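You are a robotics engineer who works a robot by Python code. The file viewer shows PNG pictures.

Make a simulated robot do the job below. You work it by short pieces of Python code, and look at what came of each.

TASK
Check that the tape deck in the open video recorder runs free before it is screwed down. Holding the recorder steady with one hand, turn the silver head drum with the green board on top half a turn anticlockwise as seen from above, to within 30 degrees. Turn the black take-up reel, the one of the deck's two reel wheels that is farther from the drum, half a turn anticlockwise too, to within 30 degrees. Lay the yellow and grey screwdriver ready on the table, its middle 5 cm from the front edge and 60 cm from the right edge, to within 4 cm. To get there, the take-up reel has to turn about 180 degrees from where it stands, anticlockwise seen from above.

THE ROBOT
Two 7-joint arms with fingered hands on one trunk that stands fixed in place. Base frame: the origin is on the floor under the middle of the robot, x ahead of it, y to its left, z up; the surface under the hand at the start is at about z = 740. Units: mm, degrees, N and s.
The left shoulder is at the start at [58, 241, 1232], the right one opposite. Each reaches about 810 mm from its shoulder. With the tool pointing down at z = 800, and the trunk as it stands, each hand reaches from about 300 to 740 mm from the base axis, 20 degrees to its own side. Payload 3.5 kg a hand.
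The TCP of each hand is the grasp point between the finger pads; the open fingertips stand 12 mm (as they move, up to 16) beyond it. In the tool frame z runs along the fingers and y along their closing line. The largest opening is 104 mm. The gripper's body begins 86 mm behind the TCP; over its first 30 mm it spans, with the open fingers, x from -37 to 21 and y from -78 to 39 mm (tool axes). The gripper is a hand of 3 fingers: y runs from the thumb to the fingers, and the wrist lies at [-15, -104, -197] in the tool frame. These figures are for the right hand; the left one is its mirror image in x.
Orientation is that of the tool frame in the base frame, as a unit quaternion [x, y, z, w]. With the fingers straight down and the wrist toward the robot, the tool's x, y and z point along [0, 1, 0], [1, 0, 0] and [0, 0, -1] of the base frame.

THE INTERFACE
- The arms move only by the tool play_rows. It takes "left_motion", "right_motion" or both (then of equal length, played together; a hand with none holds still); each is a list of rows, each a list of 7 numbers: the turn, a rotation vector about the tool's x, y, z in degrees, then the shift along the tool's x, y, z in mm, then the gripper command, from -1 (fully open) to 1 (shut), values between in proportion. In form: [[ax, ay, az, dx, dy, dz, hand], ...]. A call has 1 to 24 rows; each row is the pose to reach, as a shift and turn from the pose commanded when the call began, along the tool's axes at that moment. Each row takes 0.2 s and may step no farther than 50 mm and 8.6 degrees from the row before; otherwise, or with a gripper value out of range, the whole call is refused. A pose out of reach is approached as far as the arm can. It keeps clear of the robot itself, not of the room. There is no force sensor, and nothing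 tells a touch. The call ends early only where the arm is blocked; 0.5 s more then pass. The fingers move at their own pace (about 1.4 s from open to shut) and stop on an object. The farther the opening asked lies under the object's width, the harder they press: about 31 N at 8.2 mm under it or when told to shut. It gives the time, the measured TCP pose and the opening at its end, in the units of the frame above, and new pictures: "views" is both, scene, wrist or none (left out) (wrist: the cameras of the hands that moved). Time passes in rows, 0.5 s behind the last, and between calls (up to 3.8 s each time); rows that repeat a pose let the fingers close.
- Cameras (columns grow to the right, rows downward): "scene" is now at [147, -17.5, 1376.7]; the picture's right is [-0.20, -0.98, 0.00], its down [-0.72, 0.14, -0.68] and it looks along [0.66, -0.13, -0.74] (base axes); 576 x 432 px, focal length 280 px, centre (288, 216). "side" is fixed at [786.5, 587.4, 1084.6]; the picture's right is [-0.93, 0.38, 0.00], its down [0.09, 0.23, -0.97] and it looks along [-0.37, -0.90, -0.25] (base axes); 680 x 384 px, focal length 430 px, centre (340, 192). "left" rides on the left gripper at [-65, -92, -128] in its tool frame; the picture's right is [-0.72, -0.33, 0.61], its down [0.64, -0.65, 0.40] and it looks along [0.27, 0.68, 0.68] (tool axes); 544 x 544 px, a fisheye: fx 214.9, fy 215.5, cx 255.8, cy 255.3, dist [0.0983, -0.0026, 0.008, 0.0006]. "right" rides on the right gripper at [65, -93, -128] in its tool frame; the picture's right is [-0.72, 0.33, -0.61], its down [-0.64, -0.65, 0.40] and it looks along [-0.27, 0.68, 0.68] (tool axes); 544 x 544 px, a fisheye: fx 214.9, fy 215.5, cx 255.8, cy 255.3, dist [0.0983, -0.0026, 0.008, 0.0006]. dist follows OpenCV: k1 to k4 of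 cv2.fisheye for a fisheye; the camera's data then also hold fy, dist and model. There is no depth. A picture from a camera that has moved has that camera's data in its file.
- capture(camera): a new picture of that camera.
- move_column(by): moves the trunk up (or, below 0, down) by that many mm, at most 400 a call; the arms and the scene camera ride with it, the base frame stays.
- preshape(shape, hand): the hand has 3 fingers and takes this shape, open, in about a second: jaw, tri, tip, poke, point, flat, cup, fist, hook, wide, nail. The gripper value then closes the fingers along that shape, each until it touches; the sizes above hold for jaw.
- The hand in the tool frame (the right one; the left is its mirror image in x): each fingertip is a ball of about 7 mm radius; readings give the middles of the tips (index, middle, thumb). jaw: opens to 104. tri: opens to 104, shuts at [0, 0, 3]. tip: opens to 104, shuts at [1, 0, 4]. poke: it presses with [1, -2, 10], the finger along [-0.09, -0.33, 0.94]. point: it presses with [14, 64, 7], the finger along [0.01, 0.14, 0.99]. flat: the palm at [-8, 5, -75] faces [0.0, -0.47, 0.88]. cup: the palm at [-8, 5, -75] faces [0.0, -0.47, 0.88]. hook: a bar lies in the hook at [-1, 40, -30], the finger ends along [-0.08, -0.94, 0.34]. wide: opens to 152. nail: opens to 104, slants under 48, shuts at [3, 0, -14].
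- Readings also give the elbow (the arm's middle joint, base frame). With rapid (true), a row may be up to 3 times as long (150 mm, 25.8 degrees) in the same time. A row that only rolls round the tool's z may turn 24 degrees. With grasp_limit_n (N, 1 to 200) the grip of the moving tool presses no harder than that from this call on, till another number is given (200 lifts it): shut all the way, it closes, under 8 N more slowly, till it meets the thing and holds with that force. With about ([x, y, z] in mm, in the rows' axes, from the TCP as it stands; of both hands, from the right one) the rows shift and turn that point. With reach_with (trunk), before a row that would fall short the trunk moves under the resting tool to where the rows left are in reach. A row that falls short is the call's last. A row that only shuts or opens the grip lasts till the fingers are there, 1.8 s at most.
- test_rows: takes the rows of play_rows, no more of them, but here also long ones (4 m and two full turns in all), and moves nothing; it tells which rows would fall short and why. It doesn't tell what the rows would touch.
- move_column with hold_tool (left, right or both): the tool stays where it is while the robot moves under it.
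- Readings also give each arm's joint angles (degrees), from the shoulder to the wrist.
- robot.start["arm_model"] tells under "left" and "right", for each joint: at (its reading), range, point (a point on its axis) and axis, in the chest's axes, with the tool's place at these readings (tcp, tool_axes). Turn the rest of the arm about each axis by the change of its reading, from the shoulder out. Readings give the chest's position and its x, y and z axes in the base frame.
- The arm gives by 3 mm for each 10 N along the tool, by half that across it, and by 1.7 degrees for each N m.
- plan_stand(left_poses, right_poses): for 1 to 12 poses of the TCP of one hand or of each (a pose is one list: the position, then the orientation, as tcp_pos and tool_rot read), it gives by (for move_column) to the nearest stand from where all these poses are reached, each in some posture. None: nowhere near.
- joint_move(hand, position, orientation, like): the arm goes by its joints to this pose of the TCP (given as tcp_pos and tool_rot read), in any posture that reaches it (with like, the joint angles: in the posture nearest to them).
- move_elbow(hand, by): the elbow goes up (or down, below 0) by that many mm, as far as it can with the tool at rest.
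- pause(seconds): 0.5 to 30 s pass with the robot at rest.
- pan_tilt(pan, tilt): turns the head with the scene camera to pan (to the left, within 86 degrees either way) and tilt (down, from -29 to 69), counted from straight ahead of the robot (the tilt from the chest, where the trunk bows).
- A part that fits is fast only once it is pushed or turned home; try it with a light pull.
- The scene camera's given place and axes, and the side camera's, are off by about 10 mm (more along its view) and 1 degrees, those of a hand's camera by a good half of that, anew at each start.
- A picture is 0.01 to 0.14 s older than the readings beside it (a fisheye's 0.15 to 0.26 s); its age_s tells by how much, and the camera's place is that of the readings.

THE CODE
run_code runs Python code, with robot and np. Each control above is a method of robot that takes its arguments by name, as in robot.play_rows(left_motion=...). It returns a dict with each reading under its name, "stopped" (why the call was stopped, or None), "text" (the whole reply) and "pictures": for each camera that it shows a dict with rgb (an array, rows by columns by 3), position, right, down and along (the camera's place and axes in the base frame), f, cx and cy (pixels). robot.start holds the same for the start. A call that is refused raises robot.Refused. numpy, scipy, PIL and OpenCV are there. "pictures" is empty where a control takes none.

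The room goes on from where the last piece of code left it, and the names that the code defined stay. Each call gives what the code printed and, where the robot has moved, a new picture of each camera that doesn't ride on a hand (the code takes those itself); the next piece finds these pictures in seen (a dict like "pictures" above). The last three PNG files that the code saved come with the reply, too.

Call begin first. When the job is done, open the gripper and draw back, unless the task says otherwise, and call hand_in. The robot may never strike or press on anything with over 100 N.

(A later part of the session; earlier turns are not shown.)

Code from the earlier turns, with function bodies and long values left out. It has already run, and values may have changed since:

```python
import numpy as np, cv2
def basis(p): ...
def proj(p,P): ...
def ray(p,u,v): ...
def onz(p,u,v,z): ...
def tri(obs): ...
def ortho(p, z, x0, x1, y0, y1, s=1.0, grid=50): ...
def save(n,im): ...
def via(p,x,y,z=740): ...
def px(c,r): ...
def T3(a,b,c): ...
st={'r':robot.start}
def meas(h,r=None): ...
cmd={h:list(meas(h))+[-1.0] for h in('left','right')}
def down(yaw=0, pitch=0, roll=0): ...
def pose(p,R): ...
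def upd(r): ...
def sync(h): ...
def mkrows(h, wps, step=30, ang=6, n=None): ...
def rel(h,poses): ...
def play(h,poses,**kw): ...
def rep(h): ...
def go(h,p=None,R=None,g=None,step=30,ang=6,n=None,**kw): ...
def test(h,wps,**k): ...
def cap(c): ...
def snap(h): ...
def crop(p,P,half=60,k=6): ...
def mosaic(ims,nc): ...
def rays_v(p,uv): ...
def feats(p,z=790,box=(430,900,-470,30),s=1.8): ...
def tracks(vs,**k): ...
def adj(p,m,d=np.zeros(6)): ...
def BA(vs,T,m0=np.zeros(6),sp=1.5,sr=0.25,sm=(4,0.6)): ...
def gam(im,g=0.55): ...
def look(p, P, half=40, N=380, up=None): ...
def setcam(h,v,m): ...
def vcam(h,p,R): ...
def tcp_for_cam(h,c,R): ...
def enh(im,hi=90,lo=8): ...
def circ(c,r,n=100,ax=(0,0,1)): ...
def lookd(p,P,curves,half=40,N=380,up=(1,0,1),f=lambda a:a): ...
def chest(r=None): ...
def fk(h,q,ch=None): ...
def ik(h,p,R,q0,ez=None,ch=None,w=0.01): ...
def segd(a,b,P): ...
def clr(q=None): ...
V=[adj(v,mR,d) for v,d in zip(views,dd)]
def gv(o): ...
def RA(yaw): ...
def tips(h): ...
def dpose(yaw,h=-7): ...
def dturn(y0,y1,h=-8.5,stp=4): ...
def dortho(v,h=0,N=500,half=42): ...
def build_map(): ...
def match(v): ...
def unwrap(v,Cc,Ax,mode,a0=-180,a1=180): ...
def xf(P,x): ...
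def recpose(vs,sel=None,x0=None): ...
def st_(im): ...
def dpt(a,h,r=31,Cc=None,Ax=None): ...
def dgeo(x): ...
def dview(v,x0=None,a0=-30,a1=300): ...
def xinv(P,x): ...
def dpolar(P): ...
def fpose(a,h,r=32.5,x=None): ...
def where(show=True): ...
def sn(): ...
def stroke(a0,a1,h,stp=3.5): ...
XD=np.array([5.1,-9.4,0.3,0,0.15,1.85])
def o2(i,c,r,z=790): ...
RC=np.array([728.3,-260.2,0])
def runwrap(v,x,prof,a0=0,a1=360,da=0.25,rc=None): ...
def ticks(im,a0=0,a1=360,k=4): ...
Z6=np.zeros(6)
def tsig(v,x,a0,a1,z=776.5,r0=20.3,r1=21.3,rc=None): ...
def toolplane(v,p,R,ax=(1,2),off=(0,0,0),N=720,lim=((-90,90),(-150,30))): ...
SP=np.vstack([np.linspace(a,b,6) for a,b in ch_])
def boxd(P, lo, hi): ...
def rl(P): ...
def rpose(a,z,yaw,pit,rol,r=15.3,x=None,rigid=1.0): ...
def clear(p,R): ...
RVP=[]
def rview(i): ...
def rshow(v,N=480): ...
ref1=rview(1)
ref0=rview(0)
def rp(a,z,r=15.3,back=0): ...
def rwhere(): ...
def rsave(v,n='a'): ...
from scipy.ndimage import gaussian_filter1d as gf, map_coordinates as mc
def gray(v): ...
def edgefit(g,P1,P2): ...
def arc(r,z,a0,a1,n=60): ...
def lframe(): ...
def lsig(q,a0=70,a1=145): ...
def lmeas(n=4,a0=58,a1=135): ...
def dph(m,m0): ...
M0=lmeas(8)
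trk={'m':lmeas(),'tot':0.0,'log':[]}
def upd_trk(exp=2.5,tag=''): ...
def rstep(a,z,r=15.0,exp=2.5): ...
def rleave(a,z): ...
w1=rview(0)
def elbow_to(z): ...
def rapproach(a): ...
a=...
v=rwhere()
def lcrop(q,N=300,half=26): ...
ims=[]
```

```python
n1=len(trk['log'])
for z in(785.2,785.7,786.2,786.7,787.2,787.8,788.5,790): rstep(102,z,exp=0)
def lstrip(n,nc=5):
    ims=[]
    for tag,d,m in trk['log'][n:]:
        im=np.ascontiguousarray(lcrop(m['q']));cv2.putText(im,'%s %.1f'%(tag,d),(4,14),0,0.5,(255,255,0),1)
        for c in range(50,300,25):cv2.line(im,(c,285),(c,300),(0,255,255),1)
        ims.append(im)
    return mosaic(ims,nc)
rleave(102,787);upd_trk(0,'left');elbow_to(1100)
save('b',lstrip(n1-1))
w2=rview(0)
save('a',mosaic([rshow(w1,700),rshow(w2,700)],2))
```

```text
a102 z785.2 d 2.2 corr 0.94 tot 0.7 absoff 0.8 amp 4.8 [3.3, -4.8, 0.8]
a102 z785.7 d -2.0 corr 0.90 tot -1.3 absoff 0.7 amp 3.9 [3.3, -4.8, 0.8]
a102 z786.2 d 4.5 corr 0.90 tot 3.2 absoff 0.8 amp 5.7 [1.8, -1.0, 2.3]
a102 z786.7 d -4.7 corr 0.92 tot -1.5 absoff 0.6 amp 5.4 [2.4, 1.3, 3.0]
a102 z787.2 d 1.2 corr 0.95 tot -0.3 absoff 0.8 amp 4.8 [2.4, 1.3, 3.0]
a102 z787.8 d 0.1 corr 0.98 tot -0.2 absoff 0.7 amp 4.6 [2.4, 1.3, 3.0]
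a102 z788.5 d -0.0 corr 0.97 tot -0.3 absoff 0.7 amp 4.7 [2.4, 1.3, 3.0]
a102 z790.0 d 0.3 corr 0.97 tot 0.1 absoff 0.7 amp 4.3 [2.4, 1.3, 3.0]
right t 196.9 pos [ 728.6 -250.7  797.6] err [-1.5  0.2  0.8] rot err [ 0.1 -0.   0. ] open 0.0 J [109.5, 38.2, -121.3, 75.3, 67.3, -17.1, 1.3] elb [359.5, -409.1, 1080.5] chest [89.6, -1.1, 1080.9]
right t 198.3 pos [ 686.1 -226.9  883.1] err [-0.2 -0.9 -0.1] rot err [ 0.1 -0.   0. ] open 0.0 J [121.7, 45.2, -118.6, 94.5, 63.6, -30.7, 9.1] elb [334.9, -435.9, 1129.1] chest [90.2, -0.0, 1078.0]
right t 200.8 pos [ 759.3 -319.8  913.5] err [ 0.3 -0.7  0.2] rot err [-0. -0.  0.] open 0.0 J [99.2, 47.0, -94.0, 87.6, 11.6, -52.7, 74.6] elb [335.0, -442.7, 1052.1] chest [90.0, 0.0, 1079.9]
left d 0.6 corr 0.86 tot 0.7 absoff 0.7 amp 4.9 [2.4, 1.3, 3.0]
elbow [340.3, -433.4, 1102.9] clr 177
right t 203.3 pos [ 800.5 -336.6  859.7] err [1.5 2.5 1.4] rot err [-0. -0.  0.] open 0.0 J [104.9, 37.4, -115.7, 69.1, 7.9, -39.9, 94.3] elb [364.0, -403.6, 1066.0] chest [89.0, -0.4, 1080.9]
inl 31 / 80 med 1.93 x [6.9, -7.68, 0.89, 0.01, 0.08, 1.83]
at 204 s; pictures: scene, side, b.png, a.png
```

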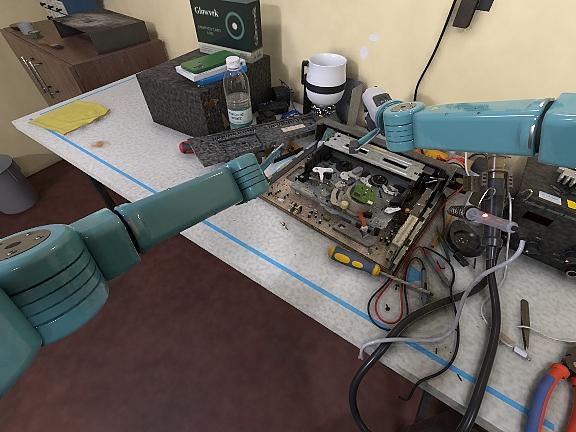

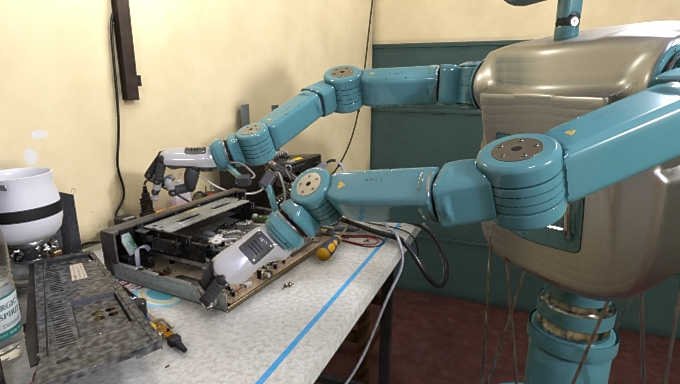

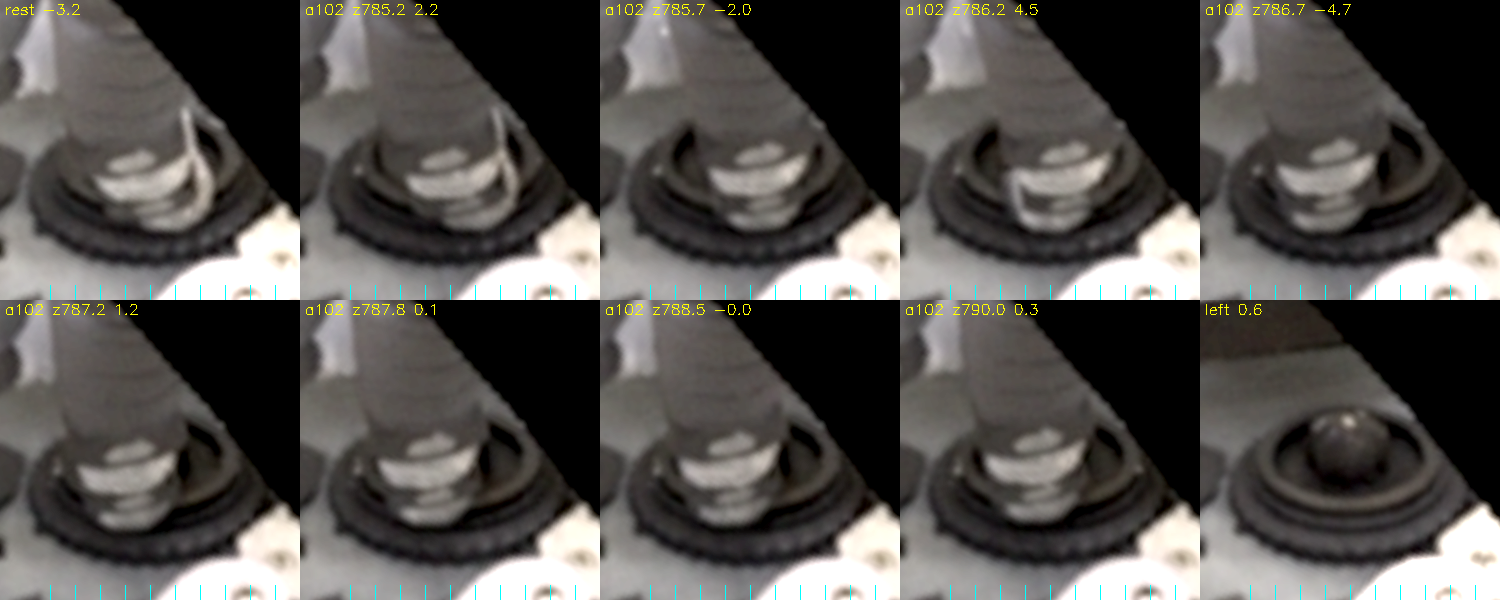

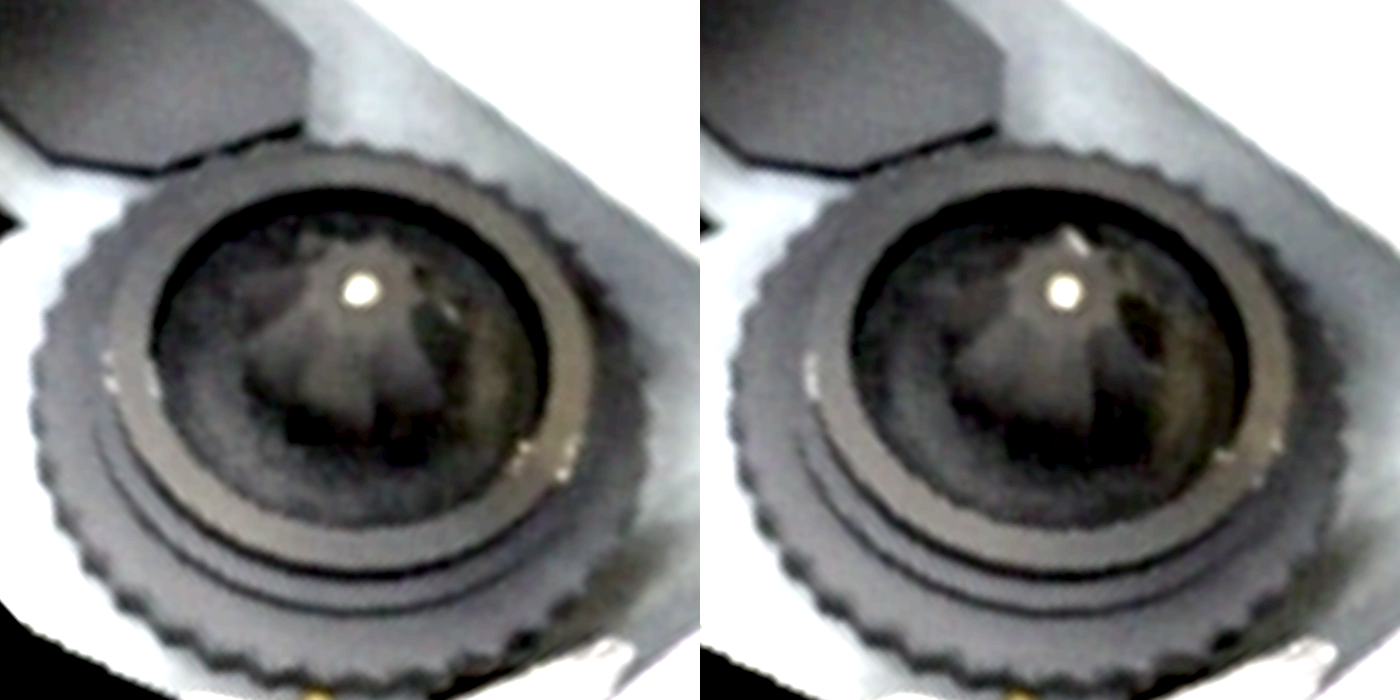

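```python
def avgview(v,n=8):
    ims=[v['rgb'].astype(np.float32)]+[cap('right')['rgb'].astype(np.float32) for i in range(n)]
    v['avg']=np.mean(ims,0);return v
w2=avgview(w2);WV=[('0',ref0),('0',w1),('11',w2)]
def do_stroke(a0,a1,z=784.8,stp=3.5):
    rapproach(a0);n1=len(trk['log']);trk['tot']=0;trk['m']=lmeas()
    rstep(a0,789,exp=0)
    for zz in(787,786.2,785.5,z): rstep(a0,zz,exp=0)
    k=int(round((a1-a0)/stp))
    for a in np.linspace(a0,a1,k+1)[1:]: rstep(a,z,exp=(a1-a0)/k)
    return n1
n1=do_stroke(88,144)
save('b',lstrip(n1,7))
```

```text
right t 204.9 pos [ 757.4 -319.4  914.1] err [-1.6 -0.3  0.8] rot err [-0.1 -0.1  0. ] open 0.0 J [114.3, 44.3, -116.7, 88.2, 13.8, -50.6, 89.0] elb [339.9, -433.3, 1101.8] chest [90.1, -0.3, 1079.0]
elbow [339.9, -433.3, 1101.8] clr 177
right t 207.4 pos [ 690.2 -225.1  883.1] err [ 0.3  0.5 -0.1] rot err [-0.1 -0.2 -0. ] open 0.0 J [126.8, 41.5, -127.7, 93.1, 63.9, -25.5, 14.0] elb [341.0, -423.6, 1148.1] chest [89.4, 0.6, 1079.6]
elbow [341.0, -423.6, 1148.1] clr 219
right t 209.0 pos [ 727.5 -247.   810. ] err [ 0.4 -0.2  0.3] rot err [-0.1 -0.2 -0. ] open 0.0 J [111.7, 38.5, -122.0, 77.5, 66.4, -18.5, 3.4] elb [360.2, -410.9, 1090.5] chest [89.3, 0.5, 1079.6]
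right t 210.0 pos [ 733.2 -250.3  794.6] err [-0.5  0.2 -2.2] rot err [-0.1 -0.2 -0. ] open 0.0 J [109.9, 37.0, -122.7, 74.0, 68.7, -16.2, 1.0] elb [369.2, -403.1, 1084.0] chest [89.4, 0.6, 1079.6]
a88 z789.0 d 0.2 corr 0.98 tot 0.2 absoff 0.6 amp 3.9 [2.4, 1.3, 3.0]
a88 z787.0 d -0.1 corr 0.99 tot 0.1 absoff 0.6 amp 4.4 [2.4, 1.3, 3.0]
a88 z786.2 d 3.7 corr 0.84 tot 3.8 absoff 0.9 amp 4.8 [1.5, 0.6, 2.9]
a88 z785.5 d 4.4 corr 0.91 tot 8.2 absoff 1.1 amp 4.8 [3.7, -1.5, 1.6]
a88 z784.8 d -3.6 corr 0.95 tot 4.6 absoff 1.0 amp 4.9 [1.7, 0.0, 3.2]
a92 z784.8 d 5.8 corr 0.95 tot 10.4 absoff 1.0 amp 5.1 [2.0, 1.4, 2.5]
a95 z784.8 d 1.7 corr 0.89 tot 12.1 absoff 0.8 amp 3.9 [2.0, 1.4, 2.5]
a98 z784.8 d 2.1 corr 0.82 tot 14.2 absoff 1.4 amp 3.4 [2.6, 0.0, 2.7]
a102 z784.8 d 0.9 corr 0.96 tot 15.1 absoff 1.6 amp 4.7 [2.6, -1.1, 2.7]
a106 z784.8 d 0.8 corr 0.80 tot 15.8 absoff 1.8 amp 2.8 [1.9, 3.6, 4.2]
a109 z784.8 d 2.6 corr 0.87 tot 18.5 absoff 1.8 amp 3.2 [2.0, -0.7, 3.9]
a112 z784.8 d -1.1 corr 0.98 tot 17.4 absoff 1.6 amp 5.1 [1.4, 4.3, 4.1]
a116 z784.8 d 1.8 corr 0.98 tot 19.2 absoff 1.7 amp 4.6 [1.7, -1.6, 2.4]
a120 z784.8 d 7.6 corr 0.96 tot 26.8 absoff 1.7 amp 4.3 [1.7, -1.6, 2.4]
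a123 z784.8 d 4.4 corr 0.86 tot 31.1 absoff 1.2 amp 3.8 [2.4, 1.9, 3.3]
a126 z784.8 d -0.4 corr 0.98 tot 30.8 absoff 1.3 amp 2.5 [2.4, -2.1, 2.6]
a130 z784.8 d -1.3 corr 0.95 tot 29.5 absoff 1.4 amp 6.2 [3.5, -10.1, -1.6]
a134 z784.8 d 2.0 corr 0.89 tot 31.5 absoff 1.2 amp 5.8 [3.8, -8.5, -0.8]
a137 z784.8 d 8.1 corr 0.90 tot 39.6 absoff 1.4 amp 6.8 [3.8, -8.5, -0.8]
a140 z784.8 d -0.4 corr 0.97 tot 39.2 absoff 1.3 amp 6.7 [3.8, -8.5, -0.8]
a144 z784.8 d 3.0 corr 0.96 tot 42.2 absoff 1.5 amp 6.1 [3.8, -8.5, -0.8]
at 231 s; pictures: scene, side
```

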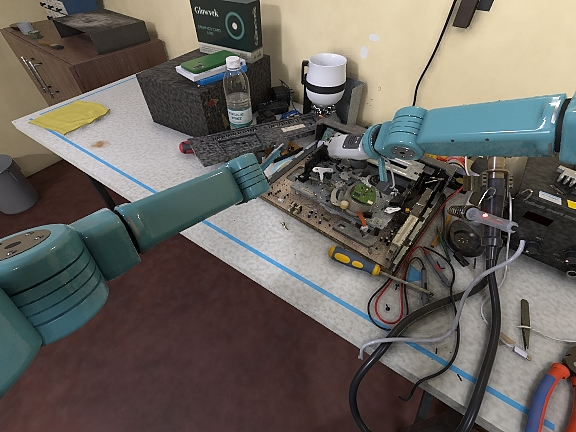

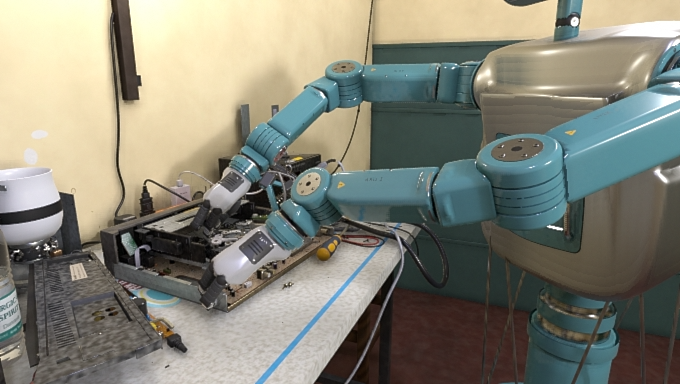

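```python
im=lstrip(n1,6);print(im.shape);save('b',cv2.resize(im,None,fx=0.8,fy=0.8,interpolation=cv2.INTER_AREA))
v=sn();v['x']=XD;rsave(v)
```

```text
(1200, 1800, 3)
at 231 s; pictures: b.png, a.png
```

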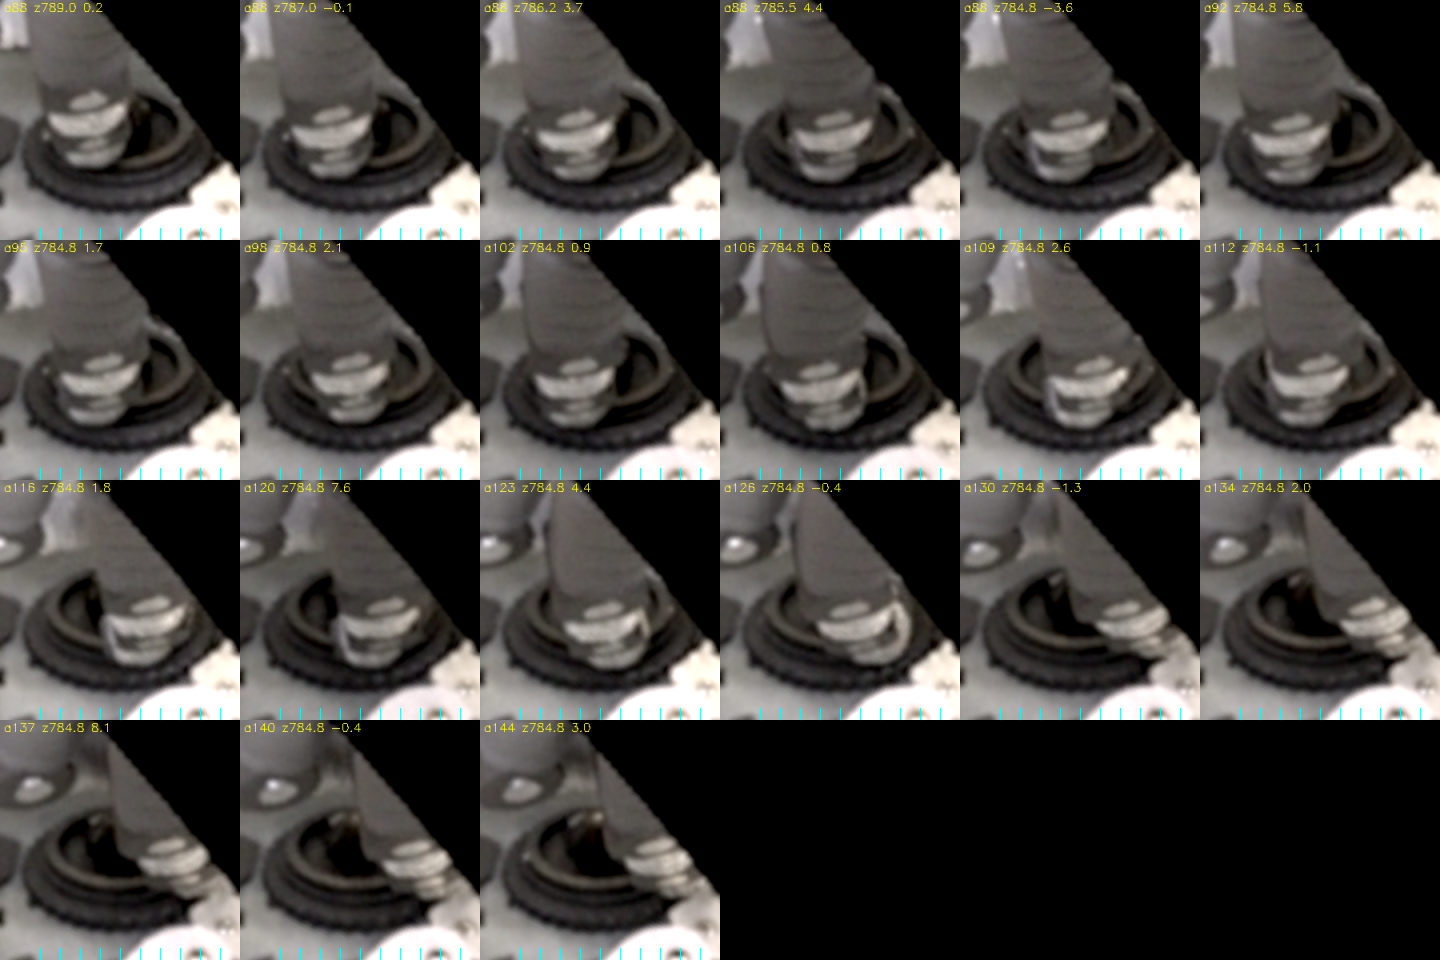

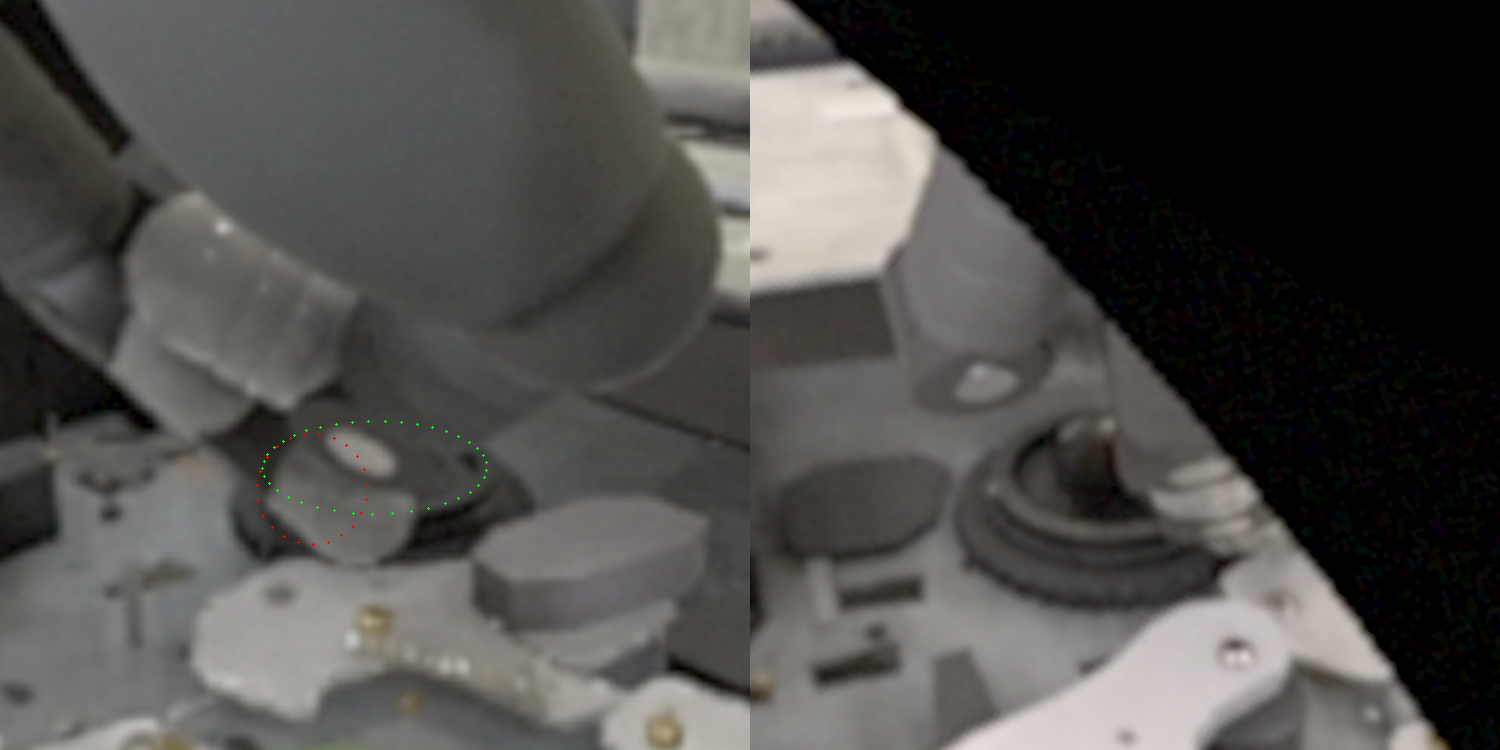

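```python
n2=len(trk['log'])
for z in np.r_[np.arange(785.1,788.2,0.3),789,790.5]: rstep(144,z,exp=0)
save('b',cv2.resize(lstrip(n2-1),None,fx=0.9,fy=0.9,interpolation=cv2.INTER_AREA))
rleave(144,787);upd_trk(0,'left');elbow_to(1100);print('abs phase',dph(trk['m'],M0))
w3=avgview(rview(0));WV.append(('s1',w3))
def A_(v):
    q=dict(v);q['rgb']=v.get('avg',v['rgb']);return q
save('a',mosaic([rshow(A_(w),500) for w in(w1,w2,w3)],3))
```

```text
a144 z785.1 d -2.9 corr 0.94 tot 39.3 absoff 1.3 amp 6.1 [3.0, -6.4, 0.3]
a144 z785.4 d 1.5 corr 0.97 tot 40.8 absoff 1.4 amp 5.6 [4.5, -7.0, 0.1]
a144 z785.7 d -1.7 corr 0.89 tot 39.0 absoff 1.4 amp 4.9 [1.8, -0.8, 3.2]
a144 z786.0 d 4.6 corr 0.93 tot 43.7 absoff 1.5 amp 2.9 [1.6, 4.7, 4.3]
a144 z786.3 d -5.1 corr 0.94 tot 38.6 absoff 1.4 amp 6.4 [1.7, -2.0, 2.1]
a144 z786.6 d 1.5 corr 0.98 tot 40.1 absoff 1.4 amp 6.3 [1.2, 0.3, 2.9]
a144 z786.9 d -2.8 corr 0.99 tot 37.3 absoff 1.4 amp 6.7 [1.2, 0.3, 2.9]
a144 z787.2 d -0.5 corr 0.99 tot 36.8 absoff 1.3 amp 6.3 [1.2, 0.3, 2.9]
a144 z787.5 d -2.2 corr 0.99 tot 34.5 absoff 1.4 amp 7.1 [1.4, 0.7, 3.0]
a144 z787.8 d -0.4 corr 0.99 tot 34.1 absoff 1.4 amp 6.9 [1.4, 0.7, 3.0]
a144 z788.1 d 0.1 corr 1.00 tot 34.2 absoff 1.4 amp 6.7 [1.4, 0.7, 3.0]
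a144 z789.0 d 0.1 corr 0.99 tot 34.3 absoff 1.4 amp 6.1 [1.4, 0.7, 3.0]
a144 z790.5 d 0.0 corr 0.99 tot 34.4 absoff 1.4 amp 6.6 [1.4, 0.7, 3.0]
right t 241.3 pos [ 720.  -255.7  796.6] err [-1.2  1.4 -0.2] rot err [-0.1 -0.2 -0. ] open 0.0 J [109.3, 40.7, -120.1, 78.7, 62.5, -18.4, 4.6] elb [355.1, -419.7, 1081.5] chest [89.3, 0.6, 1079.6]
right t 242.8 pos [ 675.4 -231.4  884.1] err [-2.1  0.7  0.9] rot err [0.1 0.1 0. ] open 0.0 J [120.3, 47.3, -117.3, 96.6, 61.6, -31.7, 9.6] elb [325.7, -444.8, 1123.8] chest [88.4, -0.4, 1082.0]
right t 245.2 pos [ 756.7 -319.   913.3] err [-2.3  0.1  0. ] rot err [0.2 0.1 0.2] open 0.0 J [98.8, 47.2, -93.4, 87.7, 11.7, -52.7, 74.3] elb [336.0, -442.5, 1052.4] chest [89.4, -1.2, 1080.6]
left d 0.7 corr 0.97 tot 35.1 absoff 1.4 amp 5.8 [1.4, 0.7, 3.0]
elbow [342.1, -434.9, 1099.8] clr 177
abs phase (np.float64(-4.693756166803745), np.float64(0.8676141899659109))
right t 247.9 pos [ 797.3 -339.8  857.7] err [-1.7 -0.7 -0.6] rot err [-0.   0.1  0. ] open 0.0 J [105.0, 38.0, -115.6, 69.7, 7.9, -39.8, 94.1] elb [361.3, -403.7, 1062.4] chest [90.4, -0.9, 1078.9]
inl 36 / 86 med 1.78 x [5.91, -8.49, 0.08, -0.04, 0.14, 1.58]
at 248 s; pictures: scene, side, b.png, a.png
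```

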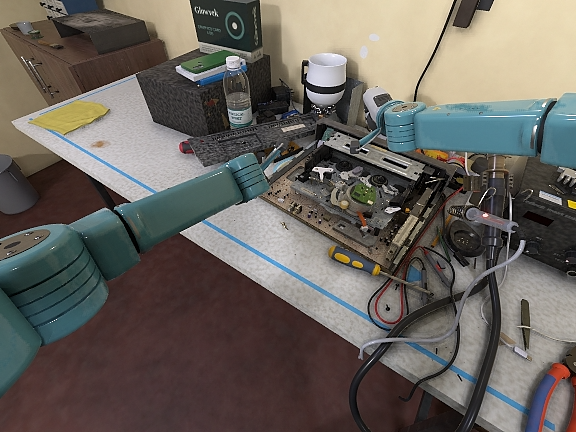

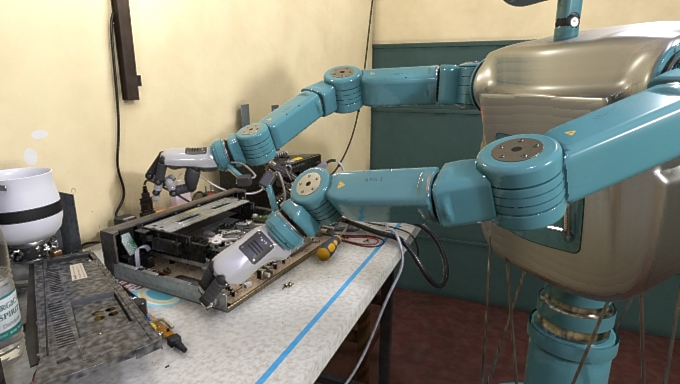

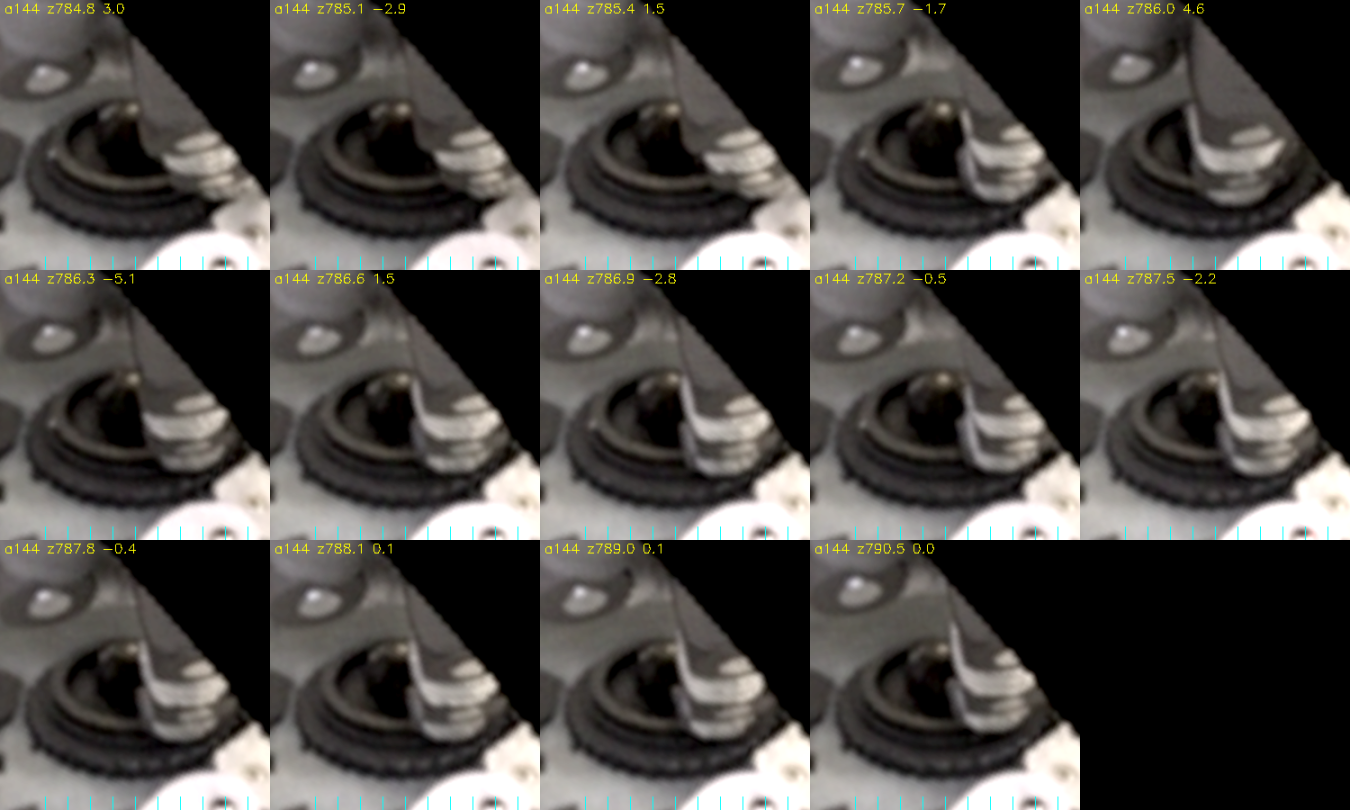

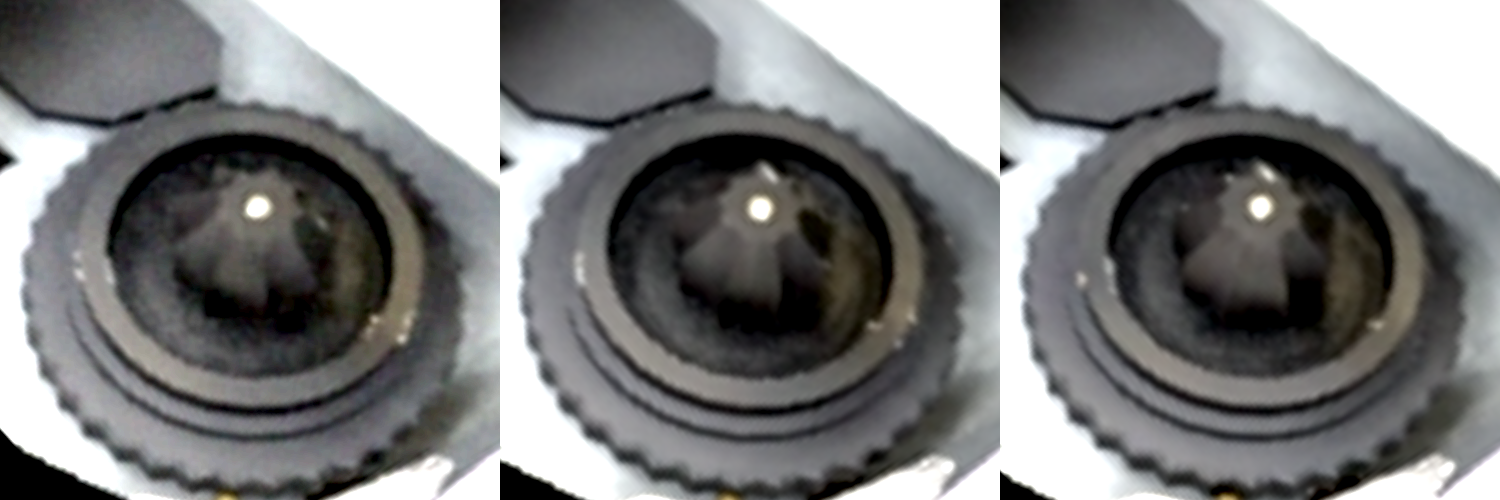

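```python
def center(v):
    # refine image offset by pin spot and ring edge
    q=A_(v);g=q['rgb'].astype(np.float32).mean(2);P=xf([*RC[:2],789.45],v['x']);u,w=proj(q,P)
    iu,iw=int(round(u)),int(round(w));pa=g[iw-4:iw+5,iu-4:iu+5];pa=np.clip(pa-0.5*pa.max(),0,None);yy,xx=np.mgrid[-4:5,-4:5]
    q['cx']=q['cx']+iu+(pa*xx).sum()/pa.sum()-u;q['cy']=q['cy']+iw+(pa*yy).sum()/pa.sum()-w;return q
prof=[(r,789.3) for r in np.arange(2,3.5,0.06)]+[(3.5+3.2*t,789.3-4.3*t) for t in np.linspace(0,1,70)]+[(6.8,z) for z in np.arange(785,778,-0.1)]
def hubim(v):
    q=center(v);im=runwrap(q,v['x'],prof,0,360,0.25).astype(float).mean(2);b=gf(im,50,axis=1,mode='wrap')
    return ticks(np.repeat(np.clip(128+400*(im-b)/(b+8),0,255).astype(np.uint8)[...,None],3,2))
V8=dict(V[8]);V8['x']=Z6
save('a',np.vstack([hubim(w) for w in(V8,ref1,w1,w2,w3)]))
def top(v,z,N=500,half=11):
    q=center(v);a=np.linspace(half,-half,N);A,B=np.meshgrid(a,a,indexing='ij')
    P=RC+np.stack([A,B,z+0*A],-1);uv=proj(q,xf(P.reshape(-1,3),v['x']).reshape(P.shape)).astype(np.float32)
    return enh(cv2.remap(q['rgb'],uv[...,0],uv[...,1],cv2.INTER_LANCZOS4),70,5)
save('b',mosaic([top(w,785) for w in(V8,ref1,ref0,w1,w2,w3)],3))
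```

```text
at 248 s; pictures: a.png, b.png
```

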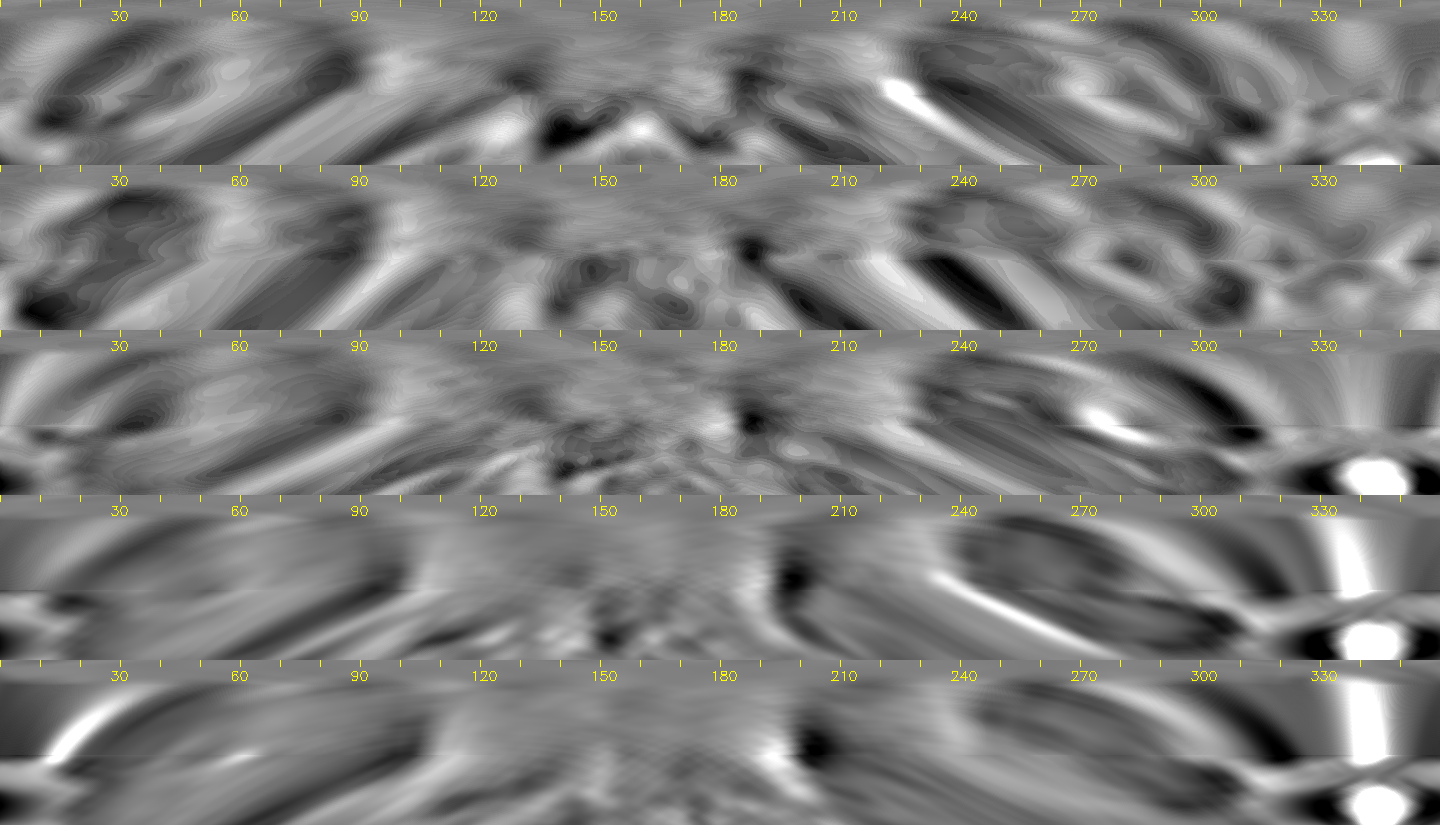

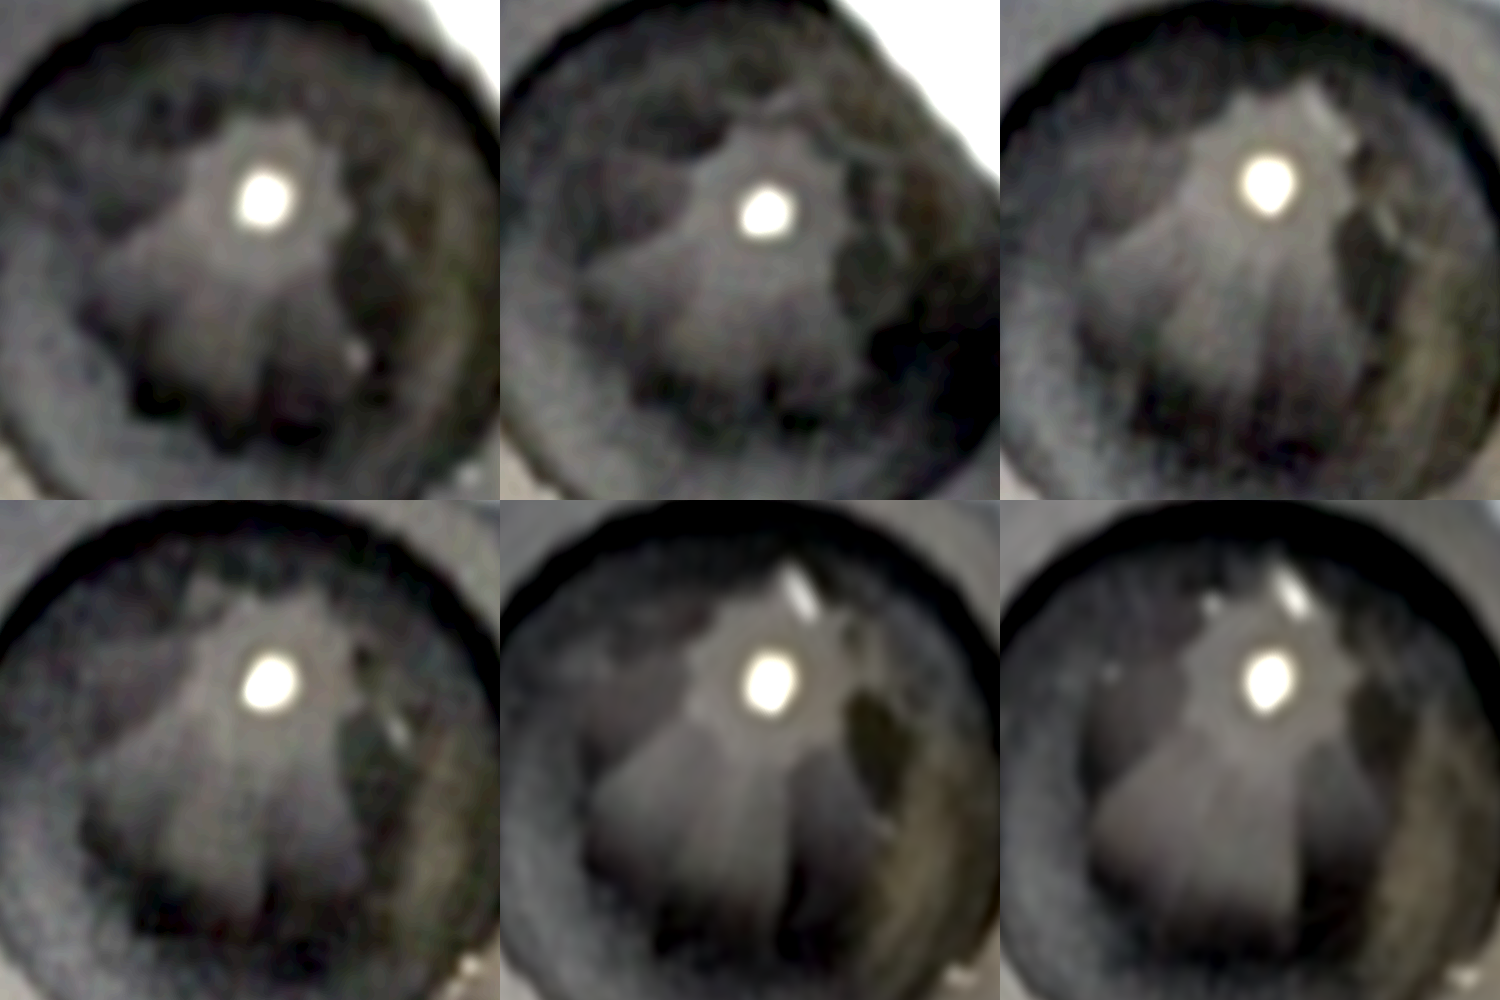

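```python
def teeth(v,z=777,r0=20.2,r1=21.2):
    q=center(v);im=runwrap(q,v['x'],[(r,z) for r in np.arange(r0,r1,0.1)],-120,240,0.25).astype(float).mean((0,2));b=gf(im,24,mode='wrap')
    return np.radians(np.arange(-120,240,0.25)),(im-b)/(b+5)
rows=[]
for w in(ref0,w1,w2,w3):
    t,s=teeth(w);m=((t>np.radians(-112))&(t<np.radians(-3)))|((t>np.radians(40))&(t<np.radians(100)))
    print([(n,int(abs((s*m*np.exp(-1j*n*t)).mean())*1000)) for n in range(31,39)])
    rows.append(ticks(enh(runwrap(center(w),w['x'],[(r,777) for r in np.arange(18,23,0.05)],-120,240),130),-120,240))
save('a',np.vstack(rows))
```

```text
[(31, 7), (32, 10), (33, 11), (34, 13), (35, 13), (36, 25), (37, 14), (38, 5)]
[(31, 10), (32, 12), (33, 13), (34, 13), (35, 9), (36, 23), (37, 15), (38, 7)]
[(31, 5), (32, 10), (33, 7), (34, 12), (35, 8), (36, 22), (37, 15), (38, 8)]
[(31, 7), (32, 6), (33, 10), (34, 12), (35, 12), (36, 21), (37, 11), (38, 8)]
at 248 s; pictures: a.png
```

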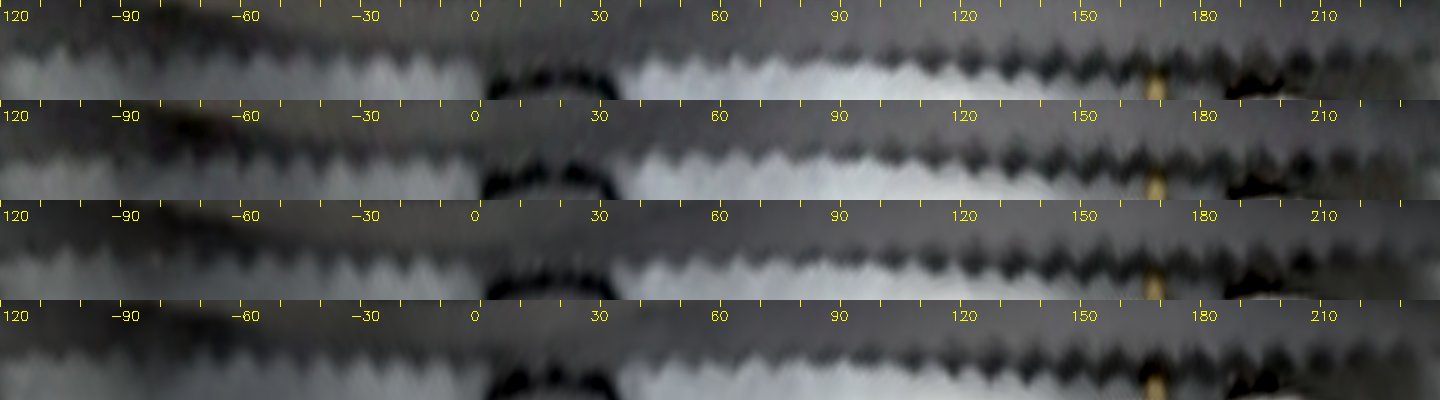

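```python
def top(v,z,N=500,half=7,lo=15,hi=60):
    q=center(v);a=np.linspace(half,-half,N);A,B=np.meshgrid(a,a,indexing='ij')
    P=RC+np.stack([A,B,z+0*A],-1);uv=proj(q,xf(P.reshape(-1,3),v['x']).reshape(P.shape)).astype(np.float32)
    return enh(cv2.remap(q['rgb'],uv[...,0],uv[...,1],cv2.INTER_LANCZOS4),hi,lo)
save('a',mosaic([top(w,789.3) for w in(V8,ref1,ref0,w1,w2,w3)],3))
for w in(V8,ref1,ref0,w1,w2,w3):
    im=runwrap(center(w),w['x'],[(r,789.3) for r in np.arange(3.2,4.3,0.1)],0,360,1).astype(float).mean((0,2));im=np.minimum(im,55)
    F_=np.fft.rfft(im)/360;print([(n,round(float(abs(F_[n])),2)) for n in range(6,13)])
best=[]
for yaw in range(-20,41,10):
  for pit in range(-40,-9,5):
    for rol in range(-45,11,5):
        R=down(yaw,pit,rol)
        for az in(110,130,150,170):
            d=np.array([np.cos(np.radians(az))*0.33,np.sin(np.radians(az))*0.33,1]);c0=xf([*RC[:2],789],XD)
            p=tcp_for_cam('right',c0+d*100,R);zmin=((p+R.apply(SP[:,:3]))[:,2]-SP[:,3]).min();D=100+max(0,838-zmin)
            p=tcp_for_cam('right',c0+d*D,R);uv=proj(vcam('right',p,R),c0)
            if np.hypot(*(uv-255.5))<235 and uv[0]>25 and uv[0]<230: best.append((round(D),yaw,pit,rol,az,uv.round().tolist(),p.round().tolist()))
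best.sort();print(*best[:12],sep='\n')
```

```text
[(6, 0.16), (7, 0.69), (8, 0.25), (9, 1.05), (10, 0.27), (11, 0.09), (12, 0.03)]
[(6, 0.15), (7, 0.73), (8, 0.16), (9, 1.03), (10, 0.27), (11, 0.02), (12, 0.03)]
[(6, 0.81), (7, 1.07), (8, 0.26), (9, 1.33), (10, 0.35), (11, 0.1), (12, 0.33)]
[(6, 0.46), (7, 0.63), (8, 0.19), (9, 1.25), (10, 0.41), (11, 0.18), (12, 0.03)]
[(6, 1.54), (7, 1.38), (8, 0.71), (9, 0.85), (10, 0.36), (11, 0.34), (12, 0.48)]
[(6, 1.81), (7, 1.71), (8, 0.71), (9, 1.0), (10, 0.38), (11, 0.57), (12, 0.54)]
(109, -20, -10, -35, 110, [31.0, 290.0], [773.0, -380.0, 849.0])
(109, -20, -10, -35, 130, [28.0, 260.0], [762.0, -386.0, 849.0])
(109, -10, -10, -35, 110, [29.0, 305.0], [797.0, -368.0, 849.0])
(109, -10, -10, -35, 130, [31.0, 275.0], [787.0, -375.0, 849.0])
(109, 0, -10, -35, 130, [31.0, 290.0], [809.0, -359.0, 849.0])
(109, 0, -10, -35, 150, [28.0, 260.0], [801.0, -369.0, 849.0])
(109, 10, -10, -35, 130, [29.0, 305.0], [829.0, -340.0, 849.0])
(109, 10, -10, -35, 150, [31.0, 275.0], [821.0, -350.0, 849.0])
(109, 20, -10, -35, 150, [31.0, 290.0], [837.0, -328.0, 849.0])
(109, 20, -10, -35, 170, [28.0, 260.0], [833.0, -340.0, 849.0])
(109, 30, -10, -35, 150, [29.0, 305.0], [849.0, -303.0, 849.0])
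(109, 30, -10, -35, 170, [31.0, 275.0], [845.0, -315.0, 849.0])
at 248 s; pictures: a.png
```

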